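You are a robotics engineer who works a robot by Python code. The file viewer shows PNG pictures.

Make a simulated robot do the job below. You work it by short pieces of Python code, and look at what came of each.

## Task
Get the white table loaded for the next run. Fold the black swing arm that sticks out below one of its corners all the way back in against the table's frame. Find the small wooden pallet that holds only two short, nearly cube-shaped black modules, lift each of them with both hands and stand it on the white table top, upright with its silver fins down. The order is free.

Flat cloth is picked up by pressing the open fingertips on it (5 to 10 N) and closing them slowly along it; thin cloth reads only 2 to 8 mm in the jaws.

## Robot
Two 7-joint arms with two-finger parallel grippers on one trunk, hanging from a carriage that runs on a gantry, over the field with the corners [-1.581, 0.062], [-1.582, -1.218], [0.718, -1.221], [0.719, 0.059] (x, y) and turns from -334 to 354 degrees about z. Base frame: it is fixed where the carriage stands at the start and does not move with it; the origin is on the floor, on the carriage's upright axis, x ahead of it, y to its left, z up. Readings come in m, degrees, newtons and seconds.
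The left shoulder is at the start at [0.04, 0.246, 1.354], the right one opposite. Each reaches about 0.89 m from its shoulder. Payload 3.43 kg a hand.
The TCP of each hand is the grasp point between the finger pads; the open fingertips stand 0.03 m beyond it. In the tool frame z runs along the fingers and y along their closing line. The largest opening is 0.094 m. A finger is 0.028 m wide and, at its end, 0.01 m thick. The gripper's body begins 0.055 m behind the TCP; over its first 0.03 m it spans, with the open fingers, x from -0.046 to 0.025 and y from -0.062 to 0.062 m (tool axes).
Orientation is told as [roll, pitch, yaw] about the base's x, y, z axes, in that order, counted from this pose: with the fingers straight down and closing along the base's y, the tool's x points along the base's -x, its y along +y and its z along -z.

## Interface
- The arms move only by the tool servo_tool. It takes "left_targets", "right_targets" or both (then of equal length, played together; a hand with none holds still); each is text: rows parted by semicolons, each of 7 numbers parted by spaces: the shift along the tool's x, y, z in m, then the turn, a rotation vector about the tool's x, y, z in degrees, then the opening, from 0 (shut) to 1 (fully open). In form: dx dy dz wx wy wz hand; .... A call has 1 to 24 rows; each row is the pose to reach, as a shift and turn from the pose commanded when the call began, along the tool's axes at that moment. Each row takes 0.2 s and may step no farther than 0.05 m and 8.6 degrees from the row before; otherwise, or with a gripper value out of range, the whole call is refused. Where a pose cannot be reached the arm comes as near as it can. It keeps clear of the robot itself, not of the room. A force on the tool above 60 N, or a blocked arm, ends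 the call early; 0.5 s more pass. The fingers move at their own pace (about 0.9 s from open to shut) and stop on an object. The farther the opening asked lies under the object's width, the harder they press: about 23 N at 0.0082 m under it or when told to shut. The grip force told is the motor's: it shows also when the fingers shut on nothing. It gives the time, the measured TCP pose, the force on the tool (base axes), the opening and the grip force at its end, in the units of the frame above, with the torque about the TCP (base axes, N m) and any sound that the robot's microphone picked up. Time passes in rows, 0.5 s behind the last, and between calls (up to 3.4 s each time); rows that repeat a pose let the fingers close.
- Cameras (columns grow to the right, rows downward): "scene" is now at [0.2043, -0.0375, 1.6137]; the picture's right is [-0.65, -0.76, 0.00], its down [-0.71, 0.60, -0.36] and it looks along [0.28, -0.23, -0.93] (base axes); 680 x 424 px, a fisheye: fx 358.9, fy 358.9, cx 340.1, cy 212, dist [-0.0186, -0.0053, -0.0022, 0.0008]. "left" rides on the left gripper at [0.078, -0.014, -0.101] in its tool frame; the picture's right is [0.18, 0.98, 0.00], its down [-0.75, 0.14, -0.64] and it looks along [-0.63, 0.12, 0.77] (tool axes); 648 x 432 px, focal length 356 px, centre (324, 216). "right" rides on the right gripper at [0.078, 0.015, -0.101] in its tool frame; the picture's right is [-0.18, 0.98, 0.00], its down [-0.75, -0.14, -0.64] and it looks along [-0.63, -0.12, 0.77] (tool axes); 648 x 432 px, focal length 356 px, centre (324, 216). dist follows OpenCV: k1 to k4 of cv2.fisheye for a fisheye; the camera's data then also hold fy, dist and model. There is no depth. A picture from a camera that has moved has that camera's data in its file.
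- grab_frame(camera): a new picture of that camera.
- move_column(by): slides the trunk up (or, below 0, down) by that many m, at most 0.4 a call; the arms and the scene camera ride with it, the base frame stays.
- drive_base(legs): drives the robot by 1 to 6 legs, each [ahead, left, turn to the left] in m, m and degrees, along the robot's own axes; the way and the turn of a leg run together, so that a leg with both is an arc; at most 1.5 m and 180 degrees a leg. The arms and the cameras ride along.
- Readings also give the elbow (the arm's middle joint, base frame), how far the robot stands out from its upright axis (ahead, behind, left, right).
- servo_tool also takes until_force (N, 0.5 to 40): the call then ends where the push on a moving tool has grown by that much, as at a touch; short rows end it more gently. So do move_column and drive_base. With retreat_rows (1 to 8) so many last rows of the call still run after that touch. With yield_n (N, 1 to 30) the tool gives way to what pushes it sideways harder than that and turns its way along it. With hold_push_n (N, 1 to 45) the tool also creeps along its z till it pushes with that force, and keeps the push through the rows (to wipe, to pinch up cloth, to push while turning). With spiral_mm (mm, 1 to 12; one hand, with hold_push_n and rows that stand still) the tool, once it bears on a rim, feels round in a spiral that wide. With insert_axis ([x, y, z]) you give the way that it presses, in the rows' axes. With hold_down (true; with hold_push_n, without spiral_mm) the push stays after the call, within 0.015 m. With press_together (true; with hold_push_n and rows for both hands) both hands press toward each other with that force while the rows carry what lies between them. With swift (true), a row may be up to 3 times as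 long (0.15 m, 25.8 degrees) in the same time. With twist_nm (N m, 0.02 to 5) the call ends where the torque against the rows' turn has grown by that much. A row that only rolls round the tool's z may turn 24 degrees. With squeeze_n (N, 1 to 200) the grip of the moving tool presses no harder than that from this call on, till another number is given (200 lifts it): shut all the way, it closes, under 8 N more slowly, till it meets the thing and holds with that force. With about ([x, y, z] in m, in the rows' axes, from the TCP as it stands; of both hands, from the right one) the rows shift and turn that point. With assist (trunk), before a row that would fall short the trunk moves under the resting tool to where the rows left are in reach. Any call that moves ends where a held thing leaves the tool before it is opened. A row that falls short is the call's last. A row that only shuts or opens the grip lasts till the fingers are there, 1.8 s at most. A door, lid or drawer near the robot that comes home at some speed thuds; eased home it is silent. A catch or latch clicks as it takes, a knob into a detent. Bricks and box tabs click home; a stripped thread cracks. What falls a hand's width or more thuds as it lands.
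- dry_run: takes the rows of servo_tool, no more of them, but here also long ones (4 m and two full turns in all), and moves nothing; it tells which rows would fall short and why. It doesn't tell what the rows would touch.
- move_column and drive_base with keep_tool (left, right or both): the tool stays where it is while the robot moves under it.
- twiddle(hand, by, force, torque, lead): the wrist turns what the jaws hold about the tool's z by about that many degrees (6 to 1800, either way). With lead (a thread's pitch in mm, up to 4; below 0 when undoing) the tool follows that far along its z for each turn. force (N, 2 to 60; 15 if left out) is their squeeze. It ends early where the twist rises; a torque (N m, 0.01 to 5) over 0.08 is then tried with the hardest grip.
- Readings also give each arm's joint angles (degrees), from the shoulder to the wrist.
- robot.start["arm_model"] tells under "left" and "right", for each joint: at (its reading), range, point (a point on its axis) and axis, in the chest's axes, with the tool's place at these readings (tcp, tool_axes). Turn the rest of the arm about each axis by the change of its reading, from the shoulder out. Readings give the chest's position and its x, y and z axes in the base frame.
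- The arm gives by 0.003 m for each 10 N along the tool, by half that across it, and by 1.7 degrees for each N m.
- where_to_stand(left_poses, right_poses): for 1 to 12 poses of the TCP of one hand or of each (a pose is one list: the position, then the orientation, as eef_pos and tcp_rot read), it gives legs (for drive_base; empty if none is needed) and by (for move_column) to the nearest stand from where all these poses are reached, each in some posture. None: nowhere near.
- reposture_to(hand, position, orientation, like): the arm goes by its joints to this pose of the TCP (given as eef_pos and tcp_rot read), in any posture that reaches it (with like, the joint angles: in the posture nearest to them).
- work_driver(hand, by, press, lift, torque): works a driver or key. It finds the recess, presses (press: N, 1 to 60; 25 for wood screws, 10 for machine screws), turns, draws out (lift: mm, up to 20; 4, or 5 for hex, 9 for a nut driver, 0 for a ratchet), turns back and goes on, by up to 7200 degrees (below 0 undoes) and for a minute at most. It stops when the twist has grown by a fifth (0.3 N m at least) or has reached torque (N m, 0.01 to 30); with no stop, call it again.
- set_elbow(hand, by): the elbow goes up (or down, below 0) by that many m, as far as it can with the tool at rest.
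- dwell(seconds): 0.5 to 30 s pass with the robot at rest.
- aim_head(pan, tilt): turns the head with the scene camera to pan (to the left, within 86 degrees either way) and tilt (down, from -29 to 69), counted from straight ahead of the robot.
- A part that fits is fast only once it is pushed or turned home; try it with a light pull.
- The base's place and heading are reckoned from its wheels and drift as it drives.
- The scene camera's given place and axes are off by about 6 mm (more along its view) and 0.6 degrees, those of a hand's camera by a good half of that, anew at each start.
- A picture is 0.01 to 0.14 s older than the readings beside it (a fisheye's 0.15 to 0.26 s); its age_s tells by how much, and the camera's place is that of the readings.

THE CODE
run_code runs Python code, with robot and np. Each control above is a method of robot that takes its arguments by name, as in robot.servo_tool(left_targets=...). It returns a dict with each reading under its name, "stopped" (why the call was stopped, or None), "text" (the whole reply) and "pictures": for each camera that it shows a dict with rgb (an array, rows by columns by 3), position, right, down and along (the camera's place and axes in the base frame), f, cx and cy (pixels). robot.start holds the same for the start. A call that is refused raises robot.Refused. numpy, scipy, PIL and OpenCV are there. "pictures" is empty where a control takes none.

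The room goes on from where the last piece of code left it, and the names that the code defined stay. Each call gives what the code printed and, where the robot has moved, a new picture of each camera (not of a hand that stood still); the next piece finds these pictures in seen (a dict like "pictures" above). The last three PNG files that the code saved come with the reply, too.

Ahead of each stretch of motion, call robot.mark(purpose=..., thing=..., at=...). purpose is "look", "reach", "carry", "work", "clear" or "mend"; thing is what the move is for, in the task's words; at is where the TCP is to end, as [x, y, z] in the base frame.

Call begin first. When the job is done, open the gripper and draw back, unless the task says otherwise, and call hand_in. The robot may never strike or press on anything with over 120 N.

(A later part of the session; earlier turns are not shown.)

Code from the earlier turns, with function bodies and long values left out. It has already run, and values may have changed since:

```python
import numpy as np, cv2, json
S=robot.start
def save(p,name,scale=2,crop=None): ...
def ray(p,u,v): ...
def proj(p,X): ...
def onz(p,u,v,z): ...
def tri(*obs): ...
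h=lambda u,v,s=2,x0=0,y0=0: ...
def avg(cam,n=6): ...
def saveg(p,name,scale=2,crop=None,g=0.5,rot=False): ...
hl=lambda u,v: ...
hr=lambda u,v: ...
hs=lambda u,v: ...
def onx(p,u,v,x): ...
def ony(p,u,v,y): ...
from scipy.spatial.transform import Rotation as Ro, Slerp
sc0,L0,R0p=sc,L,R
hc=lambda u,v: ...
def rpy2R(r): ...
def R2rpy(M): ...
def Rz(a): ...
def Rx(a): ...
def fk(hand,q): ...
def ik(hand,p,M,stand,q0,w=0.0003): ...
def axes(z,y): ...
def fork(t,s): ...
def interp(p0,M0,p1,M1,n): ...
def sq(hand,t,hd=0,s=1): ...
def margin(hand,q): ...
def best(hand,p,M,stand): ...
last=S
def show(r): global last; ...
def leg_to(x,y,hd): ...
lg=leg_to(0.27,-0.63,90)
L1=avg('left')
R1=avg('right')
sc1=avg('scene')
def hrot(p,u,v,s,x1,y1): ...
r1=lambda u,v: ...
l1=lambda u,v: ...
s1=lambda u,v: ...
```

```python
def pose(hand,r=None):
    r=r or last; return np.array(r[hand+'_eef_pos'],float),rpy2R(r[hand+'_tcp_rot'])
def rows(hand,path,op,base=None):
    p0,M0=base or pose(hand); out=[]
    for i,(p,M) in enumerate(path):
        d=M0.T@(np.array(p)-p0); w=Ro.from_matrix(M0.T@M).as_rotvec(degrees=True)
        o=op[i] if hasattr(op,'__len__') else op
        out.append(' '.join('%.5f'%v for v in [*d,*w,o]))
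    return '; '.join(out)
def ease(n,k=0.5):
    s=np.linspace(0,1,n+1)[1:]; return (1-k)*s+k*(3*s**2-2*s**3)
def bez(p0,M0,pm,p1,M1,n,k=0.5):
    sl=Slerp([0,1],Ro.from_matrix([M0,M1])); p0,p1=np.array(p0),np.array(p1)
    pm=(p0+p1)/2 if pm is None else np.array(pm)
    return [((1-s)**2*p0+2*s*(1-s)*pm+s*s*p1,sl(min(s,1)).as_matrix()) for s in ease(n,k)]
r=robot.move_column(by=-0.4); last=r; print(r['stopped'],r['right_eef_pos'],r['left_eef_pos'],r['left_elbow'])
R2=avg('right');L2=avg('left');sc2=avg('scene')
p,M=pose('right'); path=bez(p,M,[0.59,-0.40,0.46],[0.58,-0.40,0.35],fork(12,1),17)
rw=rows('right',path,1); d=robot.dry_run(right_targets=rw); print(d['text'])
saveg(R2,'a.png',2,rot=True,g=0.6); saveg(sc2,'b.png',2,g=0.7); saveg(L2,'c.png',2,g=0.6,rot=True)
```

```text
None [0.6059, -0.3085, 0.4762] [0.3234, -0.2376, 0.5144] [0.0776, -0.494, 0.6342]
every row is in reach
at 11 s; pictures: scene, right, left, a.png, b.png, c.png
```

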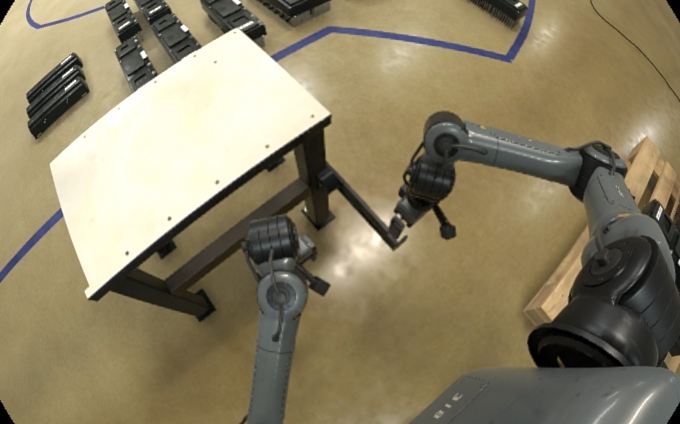

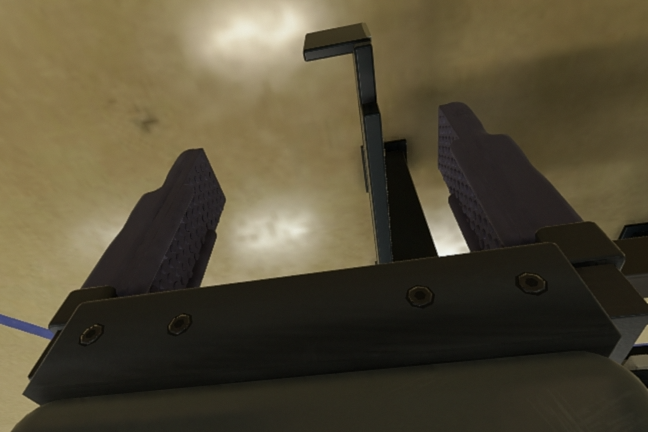

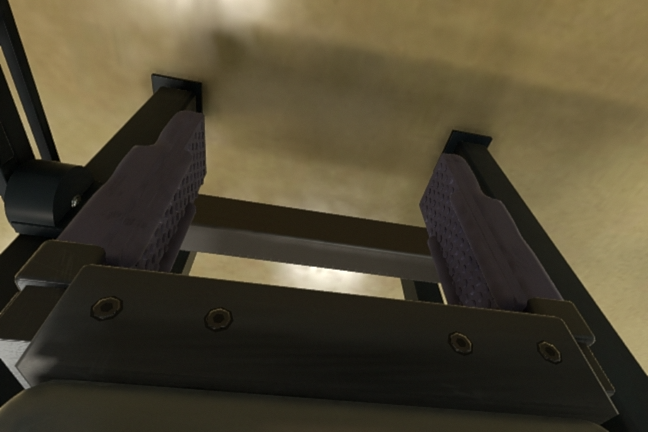

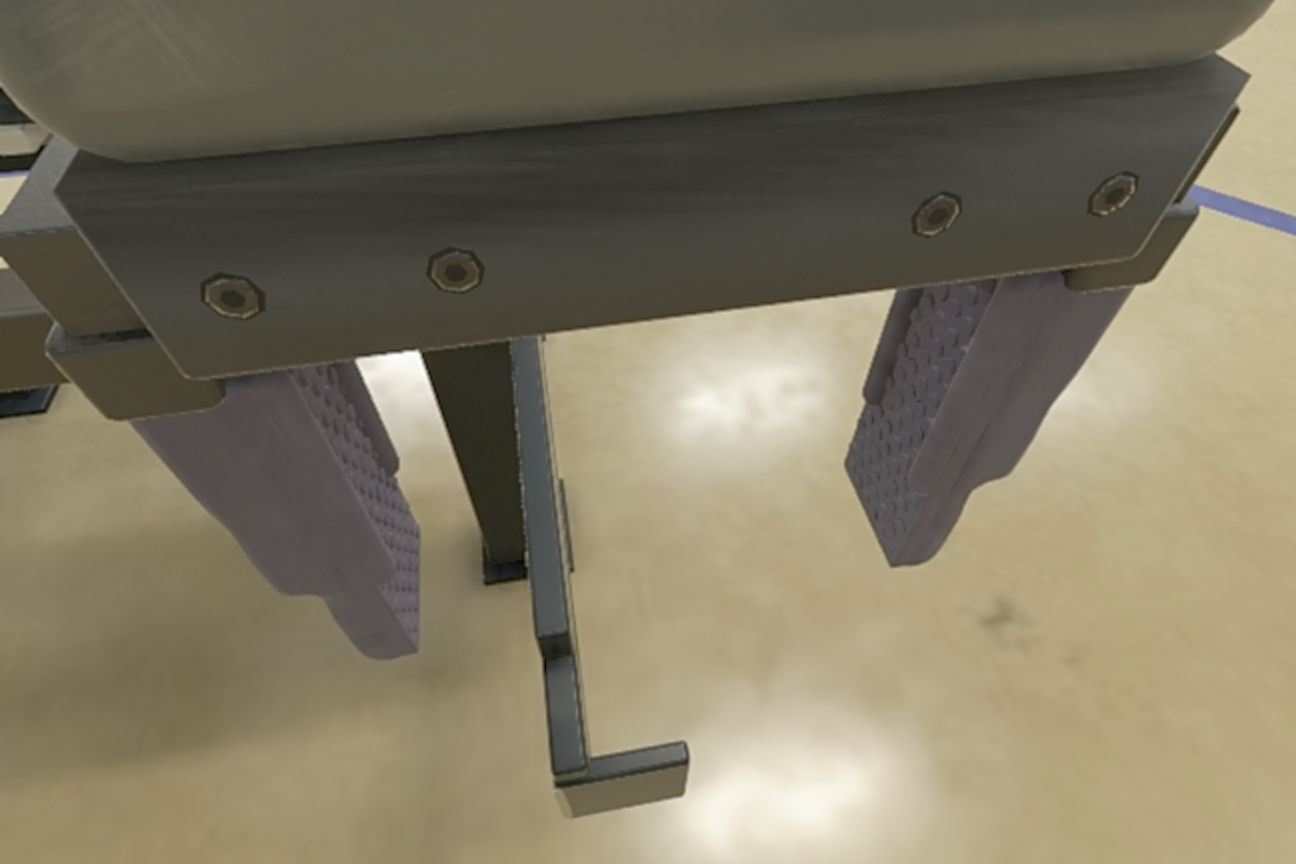

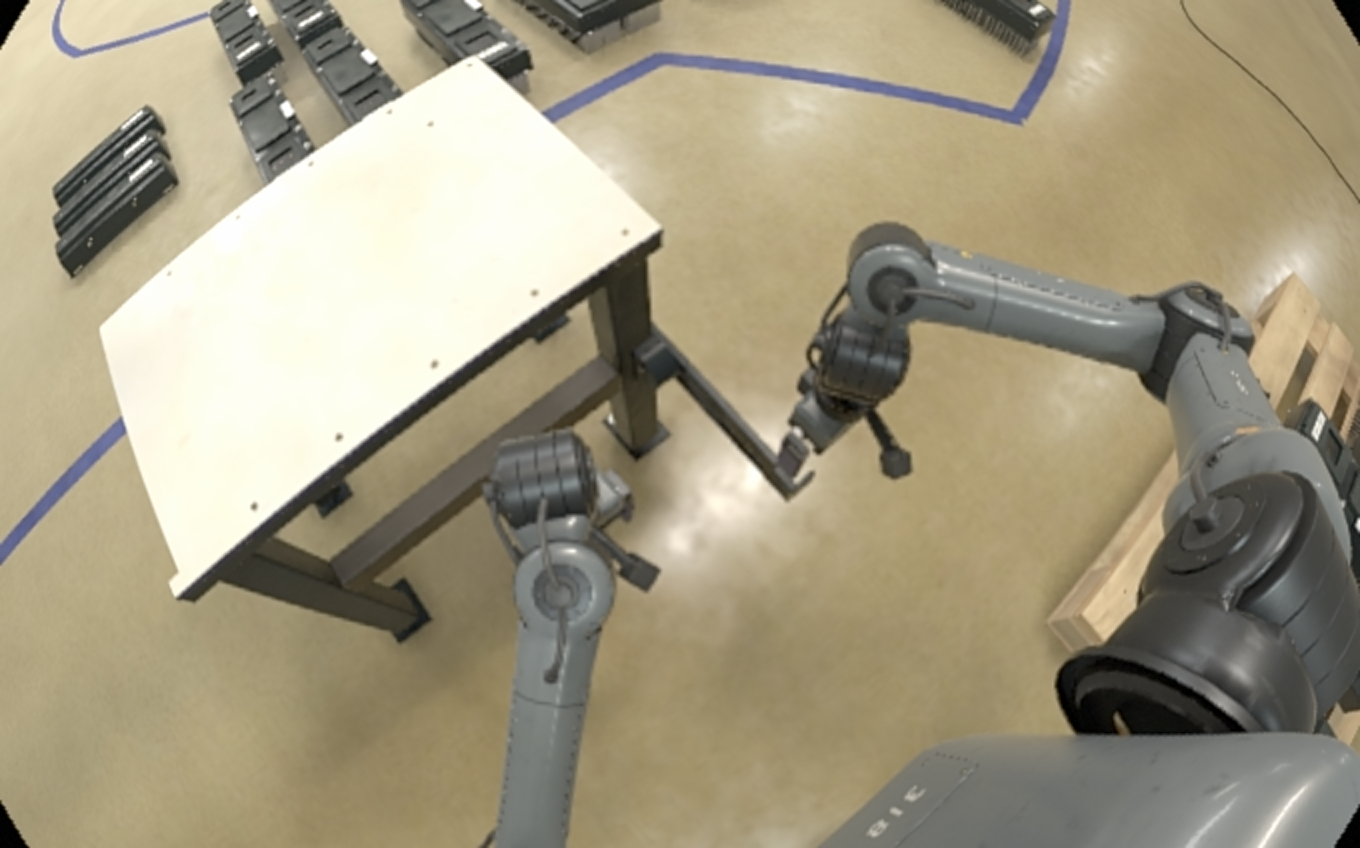

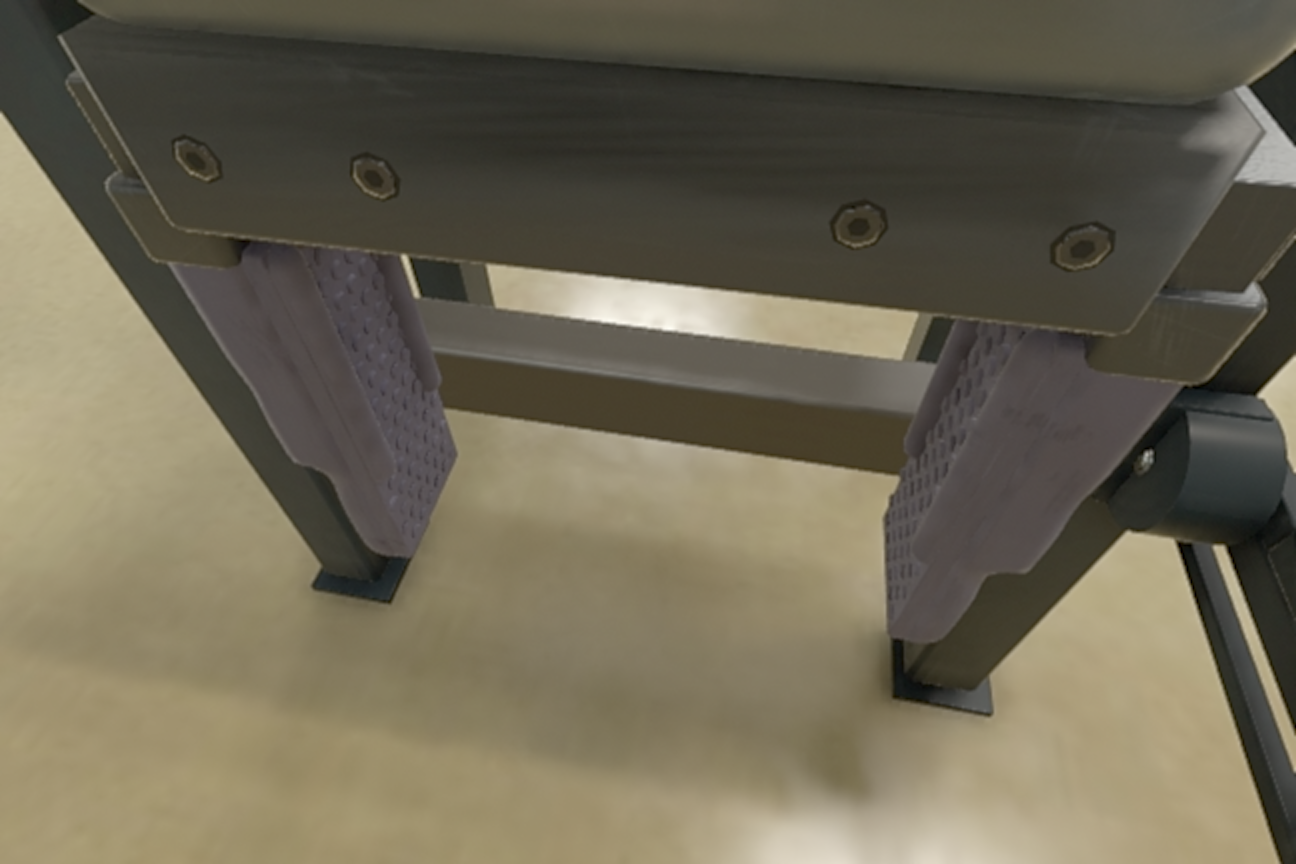

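```python
r2=lambda u,v:hrot(R2,u,v,2,648,432)
hl=lambda u,v:(L0,*h(u,v,7,150,40)); hr=lambda u,v:(R0p,*h(u,v,6,340,10))
print('plate top end',tri(r2(567,633),hl(226,294),hr(229,800),r1(545,1326)))
print('tab tip',tri(r2(688,752),hl(133,354),hr(123,861)))
print('end top',tri(r2(556,785),hl(112,205),hr(108,762)))
print('end bot',tri(r2(571,817),hl(160,148),hr(96,692)))
show(robot.servo_tool(right_targets=rw))
R3=avg('right'); saveg(R3,'a.png',2,g=0.6)
```

```text
plate top end (array([ 0.5842, -0.2843,  0.3579]), [0.0018, 0.0018, 0.0025, 0.0014])
tab tip (array([ 0.6168, -0.32  ,  0.3305]), [0.001, 0.0013, 0.0022])
end top (array([ 0.5751, -0.3215,  0.3342]), [0.0031, 0.0006, 0.0032])
end bot (array([ 0.5746, -0.3223,  0.2871]), [0.0018, 0.0021, 0.0037])
clock: 14.8
left_eef_pos: [0.3221, -0.2393, 0.5136]
left_tcp_rot: [0.0, 0.0, 90.7]
left_force: [-0.2, -0.3, 0.5]
left_moment: [-0.02, 0.01, 0.02]
left_finger_gap: 0.0939
left_grip_force: 0.1
left_joint angles: [13.3, -5.9, -48.0, 92.8, 20.7, -107.1, 28.1]
left_elbow: [0.0768, -0.4935, 0.6323]
right_eef_pos: [0.5798, -0.3988, 0.3481]
right_tcp_rot: [78.3, 0.1, 0.2]
right_force: [-0.3, 0.3, 0.3]
right_moment: [0.01, 0.0, -0.03]
right_finger_gap: 0.0941
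right_grip_force: 0.1
right_joint angles: [-36.3, 24.4, -30.3, 77.2, 45.9, 31.3, 126.7]
right_elbow: [0.6427, -0.7464, 0.6844]
right joints allow a turn about the tool's z of: [100.0, -320.0]
trunk travel left (down, up): [-0.107, 0.674]
robot x, y, heading: [0.2673, -0.6283, 90.7]
stands out: [0.44, 0.208, 0.31, 0.451]
chest position: [0.2688, -0.6276, 0.9547]
chest axes: [[-0.0127, 0.9999, 0.0], [-0.9999, -0.0127, 0.0003], [0.0003, 0.0, 1.0]]
head pan, tilt: [-40.2, 68.8]
at 15 s; pictures: scene, right, a.png
```

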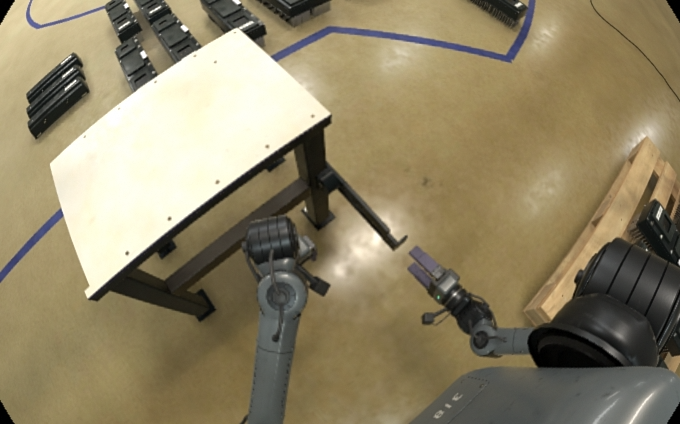

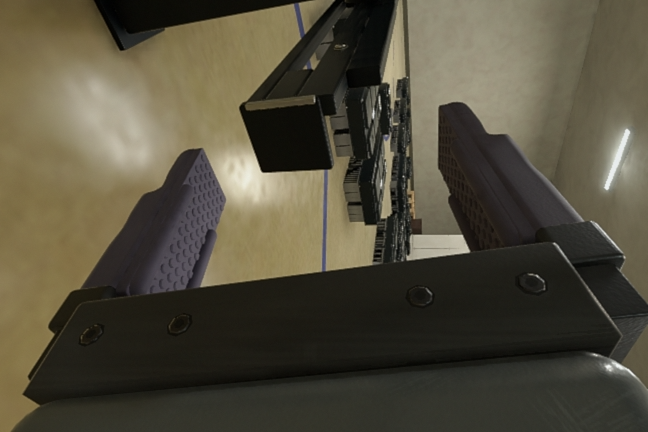

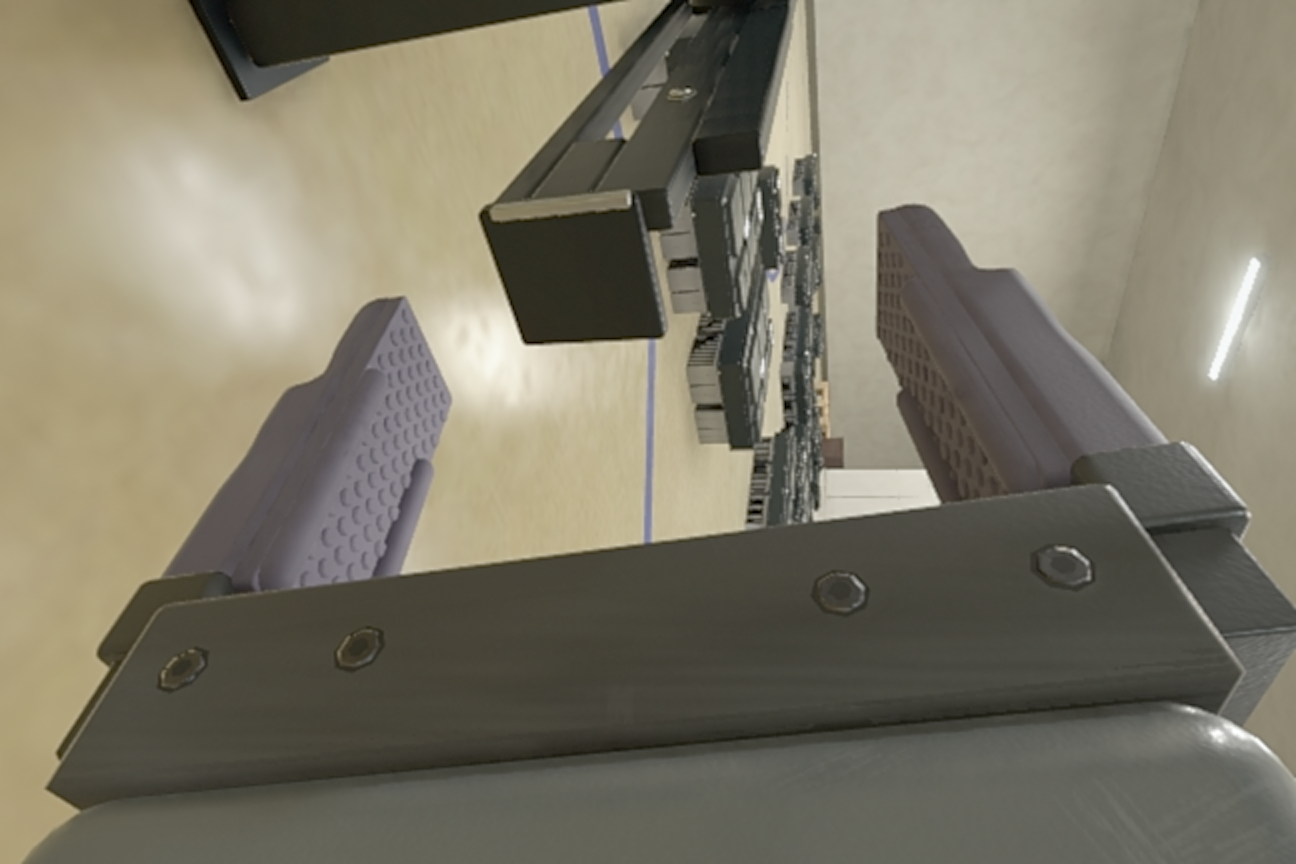

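```python
r3=lambda u,v:(R3,*h(u,v))
print('tab top tip',tri(r3(667,336),r2(688,759)))
print('tab bot tip',tri(r3(524,344),r2(684,794)))
print('tab bot in',tri(r3(481,210),r2(571,817)))
print('bar top end',tri(r3(758,137),r2(537,636)))
print('mid top end',tri(r3(667,188),r2(554,771)))
for n,uv in dict(b1=(495,201),b2=(580,105),b3=(672,2),t1=(758,137),t2=(788,10),scr=(681,93),m=(696,140)).items(): print(n,onx(*r3(*uv),0.5755))
saveg(R3,'a.png',6,(230,0,420,180),g=0.45); saveg(L2,'b.png',5,(0,0,130,260),g=0.4)
```

```text
tab top tip (array([ 0.6149, -0.3225,  0.3323]), [0.0019, 0.0019])
tab bot tip (array([ 0.6156, -0.3221,  0.2854]), [0.002, 0.002])
tab bot in (array([ 0.5722, -0.3225,  0.2864]), [0.0031, 0.0031])
bar top end (array([ 0.5723, -0.2854,  0.3596]), [0.0016, 0.0016])
mid top end (array([ 0.5718, -0.3205,  0.3392]), [0.0026, 0.0026])
b1 [ 0.5755 -0.2998  0.2805]
b2 [ 0.5755 -0.2076  0.2817]
b3 [ 0.5755 -0.015   0.2849]
t1 [ 0.5755 -0.2708  0.3583]
t2 [ 0.5755 -0.0929  0.3574]
scr [ 0.5755 -0.2109  0.3238]
m [ 0.5755 -0.2666  0.3383]
at 15 s; pictures: a.png, b.png
```

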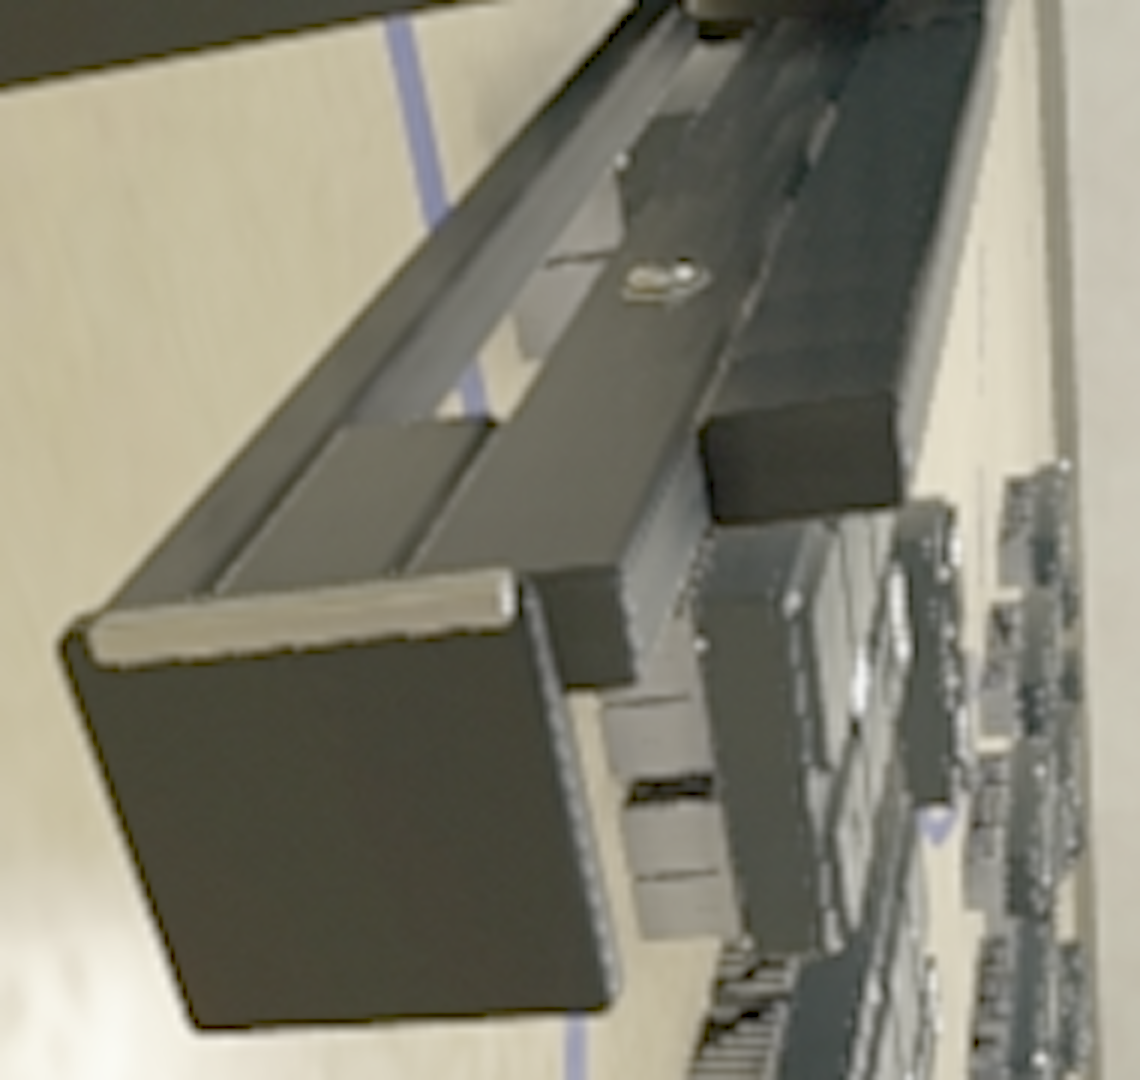

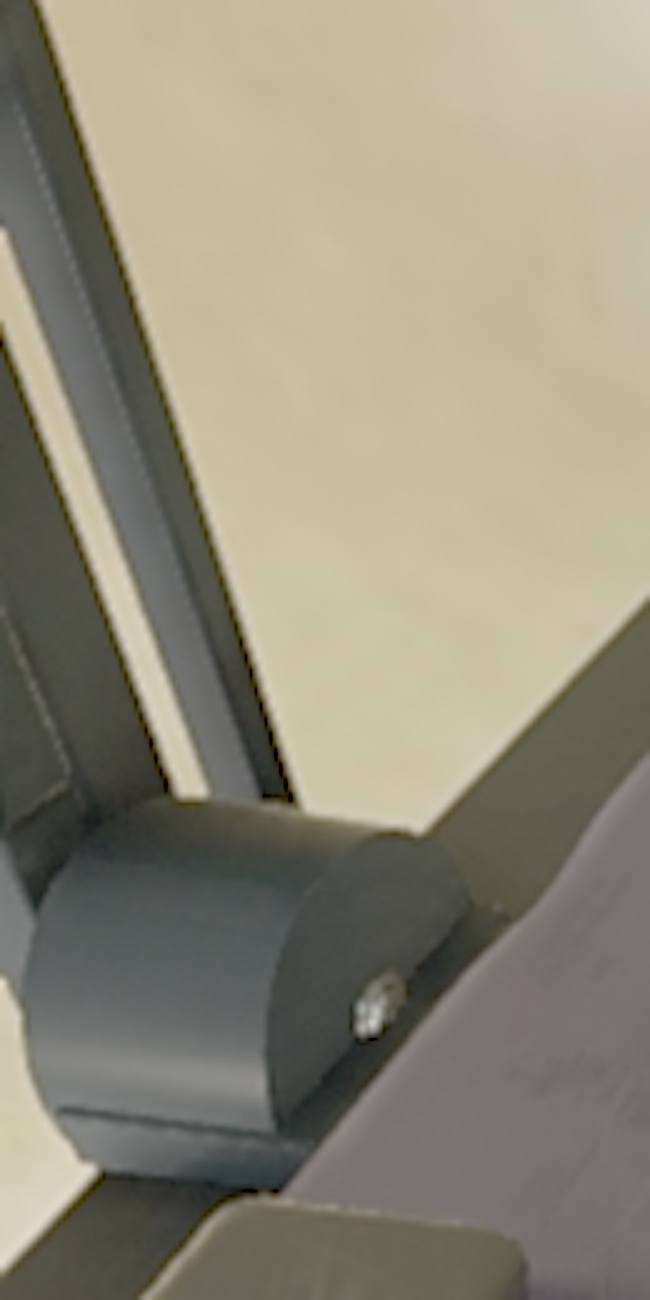

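```python
robot.mark(purpose='reach',thing='black swing arm',at=[0.578,-0.308,0.323])
p,M=pose('right'); path=bez(p,M,[0.578,-0.385,0.320],[0.578,-0.308,0.323],fork(5,1),5)
r=robot.servo_tool(right_targets=rows('right',path,1)); last=r
print(r['stopped'],r['right_eef_pos'],r['right_tcp_rot'],r['right_force'])
save(r['pictures']['right'],'a.png',1)
if r['stopped'] is None and np.linalg.norm(r['right_force'])<4:
    robot.mark(purpose='work',thing='black swing arm',at=[0.578,-0.308,0.295])
    p,M=pose('right'); path=interp(p,M,[0.578,-0.308,0.295],M,4)
    show(robot.servo_tool(right_targets=rows('right',path,1),until_force=10))
```

```text
None [0.5786, -0.31, 0.3224] [84.8, -0.1, -0.1] [0.7, 0.0, -0.3]
Traceback (most recent call last):
  File "code14", line 6, in <module>
    save(r['pictures']['right'],'a.png',1)
         ~~~~~~~~~~~~~^^^^^^^^^
KeyError: 'right'
at 16 s; pictures: scene, right
```

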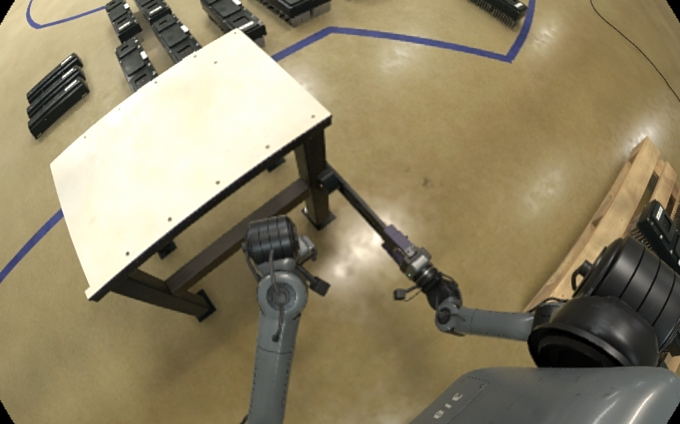

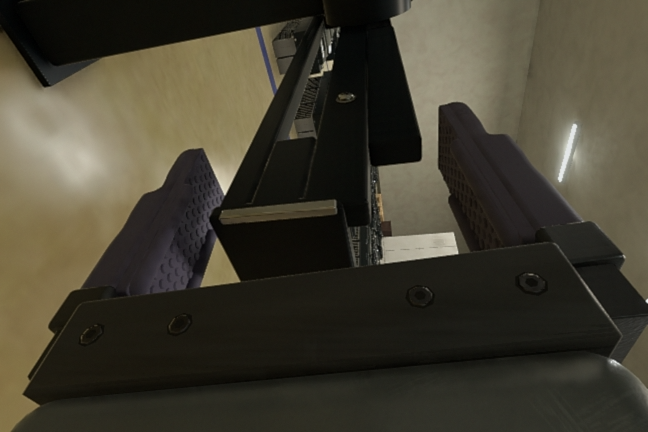

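```python
R4=seen['right']
print('screw',tri(r3(681,93),(R4,346,97.5)),'bar end',tri(r3(758,137),(R4,420,143)))
robot.mark(purpose='work',thing='black swing arm',at=[0.578,-0.309,0.295])
p,M=pose('right'); path=interp(p,M,[0.578,-0.309,0.295],M,4)
show(robot.servo_tool(right_targets=rows('right',path,1),until_force=10))
```

```text
screw (array([ 0.5684, -0.2379,  0.3297]), [0.0002, 0.0002]) bar end (array([ 0.5707, -0.2856,  0.36  ]), [0.0001, 0.0001])
clock: 17.5
left_eef_pos: [0.3224, -0.239, 0.514]
left_tcp_rot: [0.0, 0.0, 90.7]
left_force: [0.1, 0.2, -0.1]
left_moment: [0.01, -0.02, 0.01]
left_finger_gap: 0.0939
left_grip_force: 0.1
left_joint angles: [13.2, -5.9, -47.9, 92.8, 20.7, -107.0, 28.0]
left_elbow: [0.0768, -0.4935, 0.6323]
right_eef_pos: [0.5764, -0.3086, 0.3164]
right_tcp_rot: [85.3, -0.1, 0.0]
right_force: [0.4, 0.6, 0.7]
right_moment: [-0.02, 0.01, -0.03]
right_finger_gap: 0.0941
right_grip_force: 0.0
right_joint angles: [-19.3, 15.4, -27.4, 55.8, 43.5, 41.4, 129.6]
right_elbow: [0.5954, -0.6684, 0.6345]
right joints allow a turn about the tool's z of: [150.0, -340.0]
trunk travel left (down, up): [-0.108, 0.673]
robot x, y, heading: [0.2674, -0.6283, 90.7]
stands out: [0.44, 0.127, 0.31, 0.397]
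chest position: [0.2691, -0.6277, 0.9548]
chest axes: [[-0.0128, 0.9999, 0.0], [-0.9999, -0.0128, 0.0001], [0.0001, 0.0, 1.0]]
head pan, tilt: [-40.2, 68.8]
stopped in row 3 (right hand): the force on the tool changed by as much as was asked; the commanded pose now lies on the row's line, as far along as the tool got
at 18 s; pictures: scene, right
```

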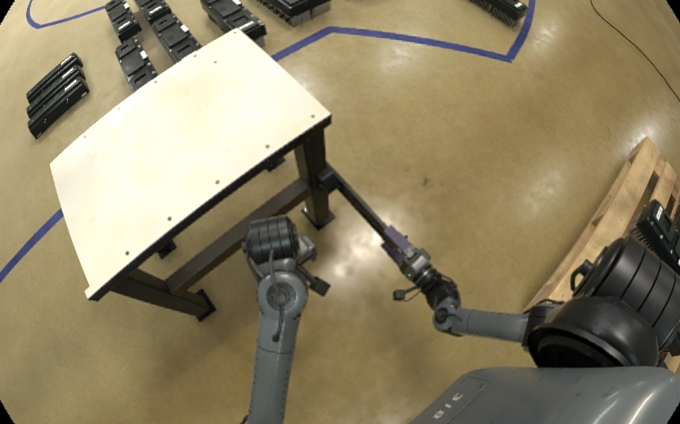

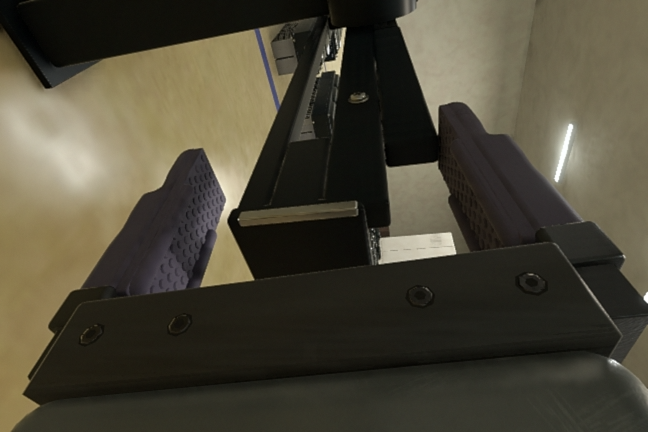

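```python
R5=seen['right']; print(proj(R5,[0.5684,-0.2379,0.3297]),proj(R5,[0.5707,-0.2856,0.36]))
robot.mark(purpose='work',thing='black swing arm',at=[0.577,-0.309,0.352])
p,M=pose('right'); path=interp(p,M,[0.577,-0.311,0.352],M,5)
show(robot.servo_tool(right_targets=rows('right',path,1),until_force=12))
```

```text
[355.7241  95.8447] [435.4568 140.0732]
clock: 19.0
left_eef_pos: [0.3226, -0.2389, 0.514]
left_tcp_rot: [0.0, 0.0, 90.7]
left_force: [-0.8, 0.9, 0.7]
left_moment: [-0.01, -0.02, 0.01]
left_finger_gap: 0.0939
left_grip_force: 0.0
left_joint angles: [13.3, -5.9, -47.9, 92.7, 20.7, -107.0, 28.0]
left_elbow: [0.0796, -0.4922, 0.6336]
right_eef_pos: [0.579, -0.3105, 0.3293]
right_tcp_rot: [84.4, -0.1, 0.0]
right_force: [-0.2, -0.2, -0.9]
right_moment: [0.01, 0.0, 0.01]
right_finger_gap: 0.0941
right_grip_force: 0.1
right_joint angles: [-21.9, 18.1, -28.5, 62.2, 43.2, 37.2, 128.3]
right_elbow: [0.6096, -0.6794, 0.642]
right joints allow a turn about the tool's z of: [140.0, -330.0]
trunk travel left (down, up): [-0.107, 0.674]
robot x, y, heading: [0.2674, -0.6283, 90.7]
stands out: [0.44, 0.141, 0.31, 0.413]
chest position: [0.2692, -0.6277, 0.955]
chest axes: [[-0.0127, 0.9999, 0.0], [-0.9999, -0.0127, 0.0], [0.0, 0.0, 1.0]]
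head pan, tilt: [-40.2, 68.8]
stopped in row 3 (right hand): the force on the tool changed by as much as was asked; the commanded pose now lies on the row's line, as far along as the tool got
at 19 s; pictures: scene, right
```

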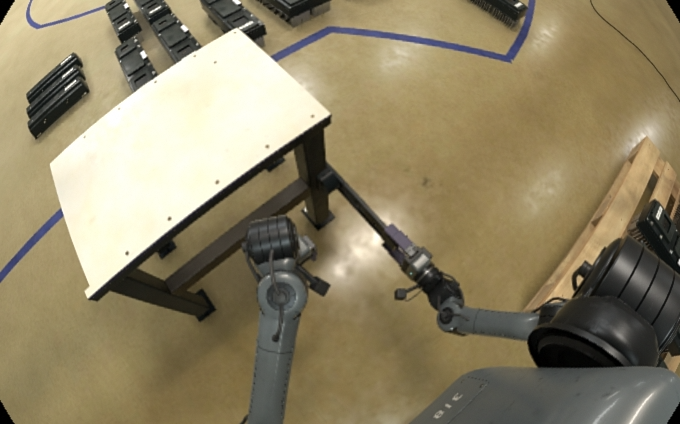

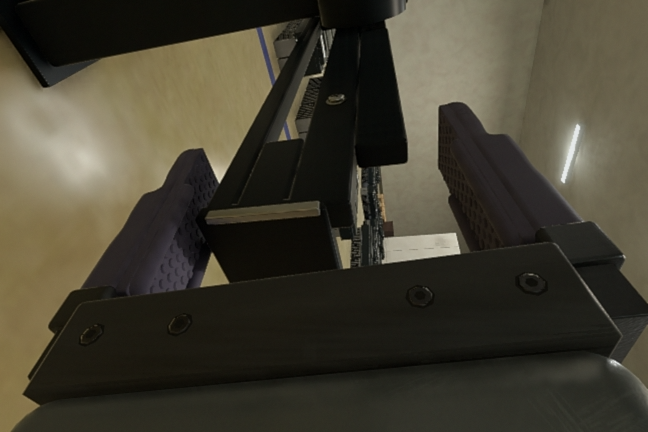

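```python
R6=avg('right'); L6=avg('left'); sc6=avg('scene')
print('far foot?',onz(*r1(406,497),0.005),onz(*r1(417,372),0.005),onz(*r1(423,455),0.005),onz(*r1(417,372),0.339))
for nm,P in dict(L1=L1,sc1=sc1,sc2=sc2,R0=R0p,L2=L2).items():
    print(nm,[proj(P,[0.578,y,0.35]).round(0) for y in (-0.022,0.037,0.08)])
ims=[]
for P in (R4,R5,R6):
    im=np.asarray(P['rgb'],np.float32)[0:240,190:450]
    ims.append(cv2.resize(im,None,fx=2.5,fy=2.5,interpolation=cv2.INTER_CUBIC))
saveg({'rgb':np.hstack(ims)},'a.png',1,g=0.45)
saveg({'rgb':np.hstack([L2['rgb'][0:260,0:130],L6['rgb'][0:260,0:130]])},'b.png',4,g=0.45)
saveg(sc6,'c.png',8,(260,120,420,270),g=0.5)
```

```text
far foot? [0.5602 0.25   0.005 ] [0.5769 0.3485 0.005 ] [0.5742 0.2804 0.005 ] [0.5822 0.0959 0.339 ]
L1 [array([167.,  86.]), array([170., 116.]), array([171., 135.])]
sc1 [array([328., 214.]), array([319., 203.]), array([312., 195.])]
sc2 [array([324., 162.]), array([311., 148.]), array([302., 139.])]
R0 [array([517., 115.]), array([550., 109.]), array([575., 105.])]
L2 [array([ 34., 232.]), array([ 51., 270.]), array([ 61., 294.])]
at 19 s; pictures: a.png, b.png, c.png
```

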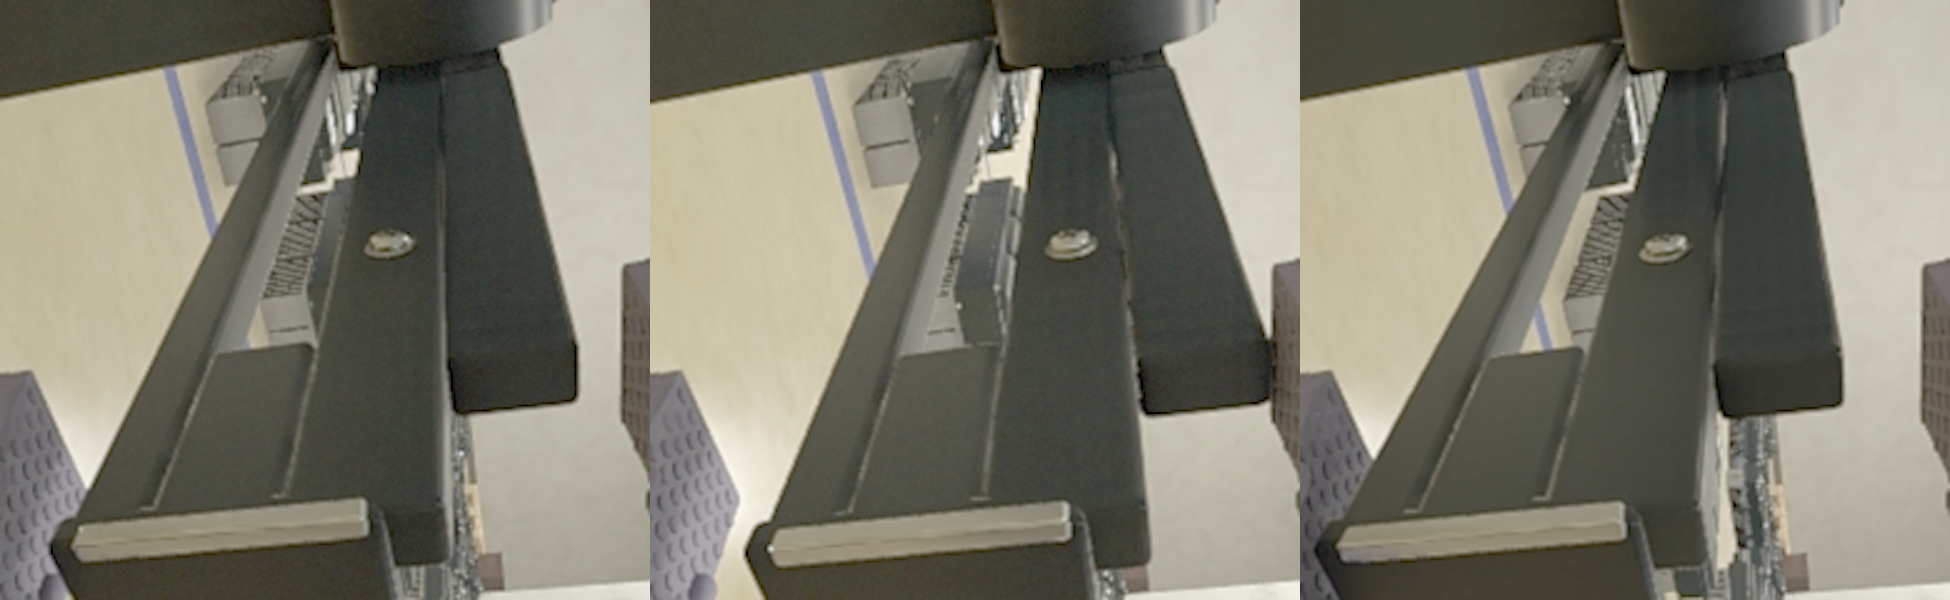

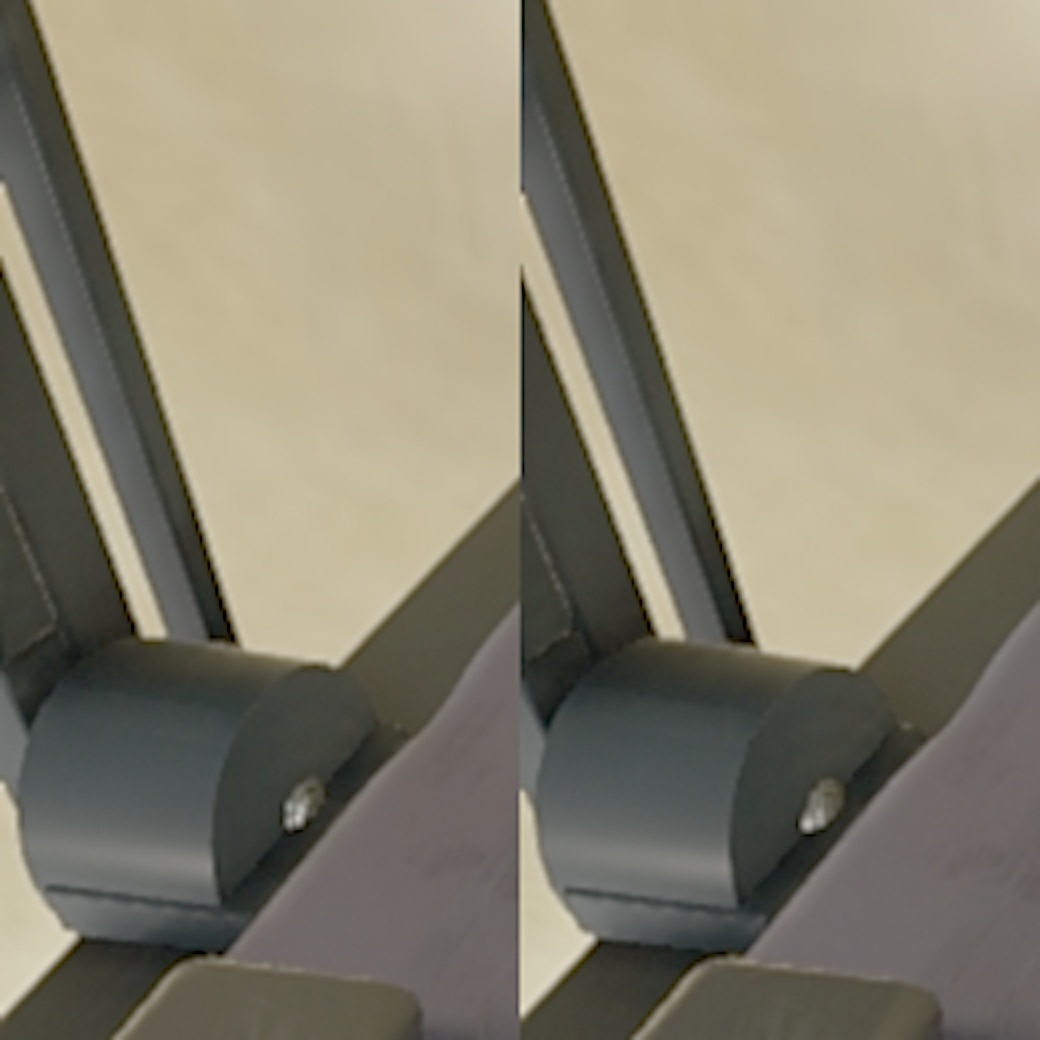

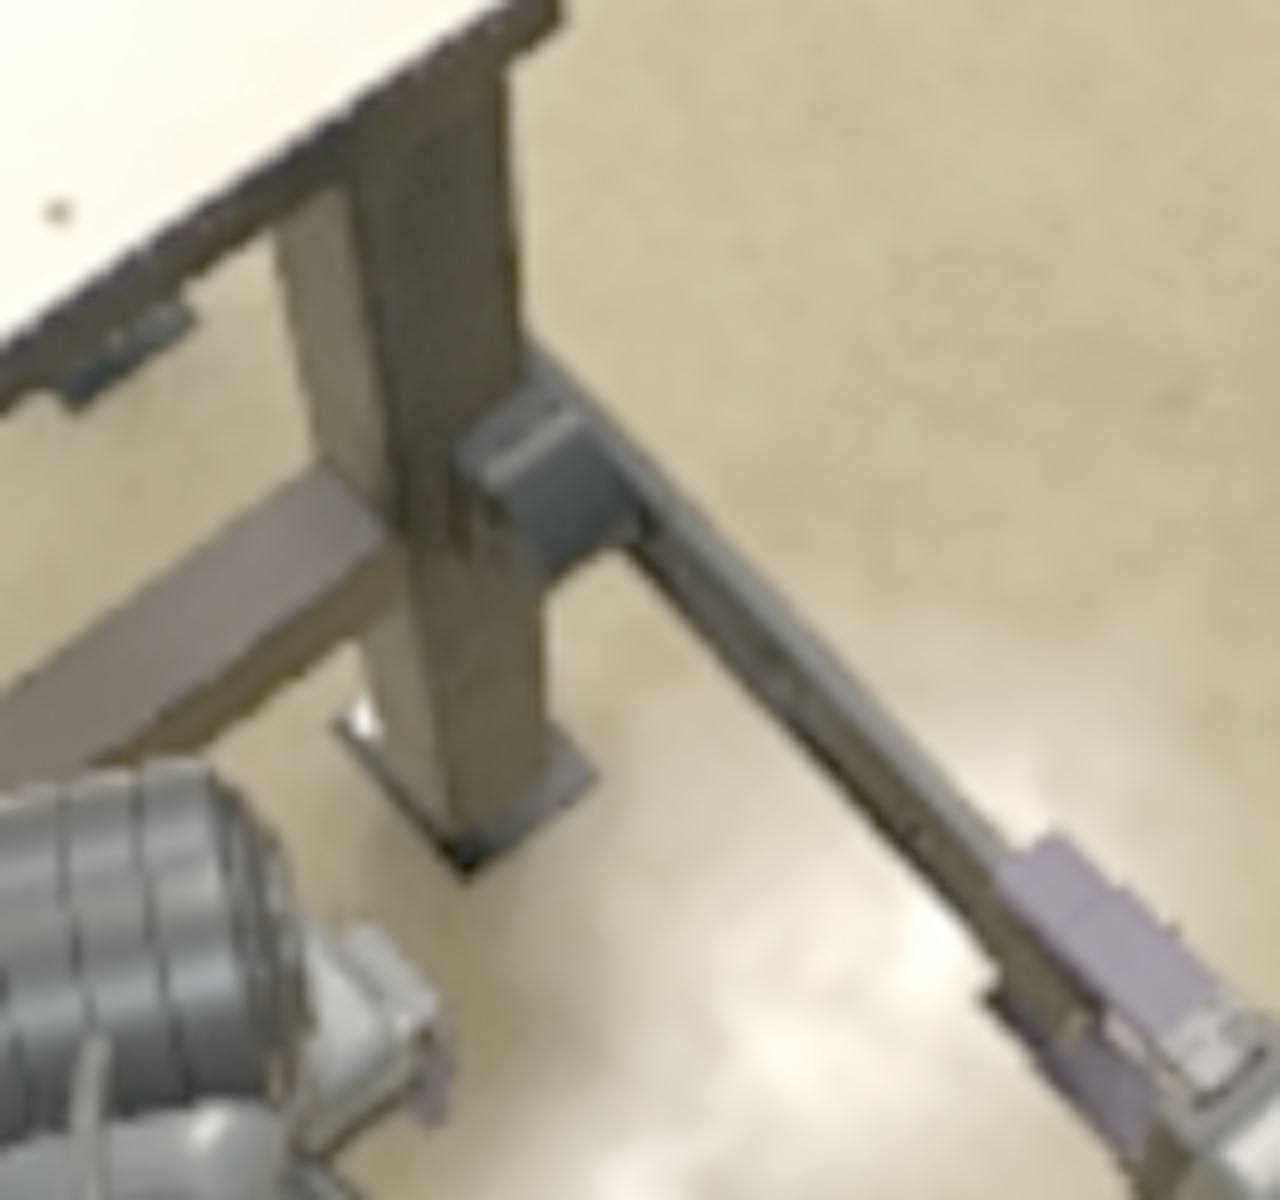

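```python
def gray(P): return ((np.asarray(P['rgb'],np.float32).mean(2)/255)**0.5*255).astype(np.uint8)
def track(Pa,Pb,X,win=15):
    a=proj(Pa,X).astype(np.float32).reshape(1,1,2); b=proj(Pb,X).astype(np.float32).reshape(1,1,2); b0=b.copy()
    c,st,er=cv2.calcOpticalFlowPyrLK(gray(Pa),gray(Pb),a,b,winSize=(win,win),maxLevel=1,flags=cv2.OPTFLOW_USE_INITIAL_FLOW)
    return (c-b0).ravel().round(2)
pts=dict(screw=onx(R4,346,97.5,0.5684),barend=onx(R4,420,160,0.582),tabc=ony(R4,211,215,-0.3225),hubR=ony(R4,409,6,-0.066),hubL=ony(R4,326,25,-0.066),seam=ony(R4,392,27,-0.105),foot=onz(R4,45,85,0.005),far=onz(R4,274,42,0.0),lamp=ray(R4,573,127)[0]+5*ray(R4,573,127)[1],cab=ray(R4,454,232)[0]+5*ray(R4,454,232)[1])
for k,X in pts.items(): print(k,X.round(3),track(R4,R5,X),track(R4,R6,X))
print(L2['position'],L6['position'])
saveg(R1,'a.png',16,(350,140,390,205),g=0.4,rot=True)
saveg(R0p,'b.png',10,(500,60,620,170),g=0.45)
saveg(L1,'c.png',10,(120,50,230,160),g=0.45)
```

```text
screw [ 0.568 -0.237  0.33 ] [2.54 2.47] [1.7 1.4]
barend [ 0.582 -0.28   0.36 ] [43.35 26.35] [0.52 1.61]
tabc [ 0.567 -0.322  0.288] [3.75 2.7 ] [-6.17 -4.22]
hubR [ 0.568 -0.066  0.375] [1.6 0.7] [0.31 1.18]
hubL [ 0.571 -0.066  0.305] [1.1  1.33] [0.81 1.5 ]
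seam [ 0.572 -0.105  0.359] [1.27 1.39] [0.43 1.59]
foot [ 0.578 -0.067  0.005] [2.26 0.8 ] [1.81 1.15]
far [0.79  0.886 0.   ] [ 1.18 -0.29] [1.14 0.39]
lamp [2.793 3.515 2.432] [ 0.9  -1.14] [ 1.34 -0.23]
cab [3.937 3.135 1.135] [ 1.35 -0.59] [0.67 0.29]
[ 0.3395 -0.3166  0.6148] [ 0.339  -0.316   0.6156]
at 19 s; pictures: a.png, b.png, c.png
```

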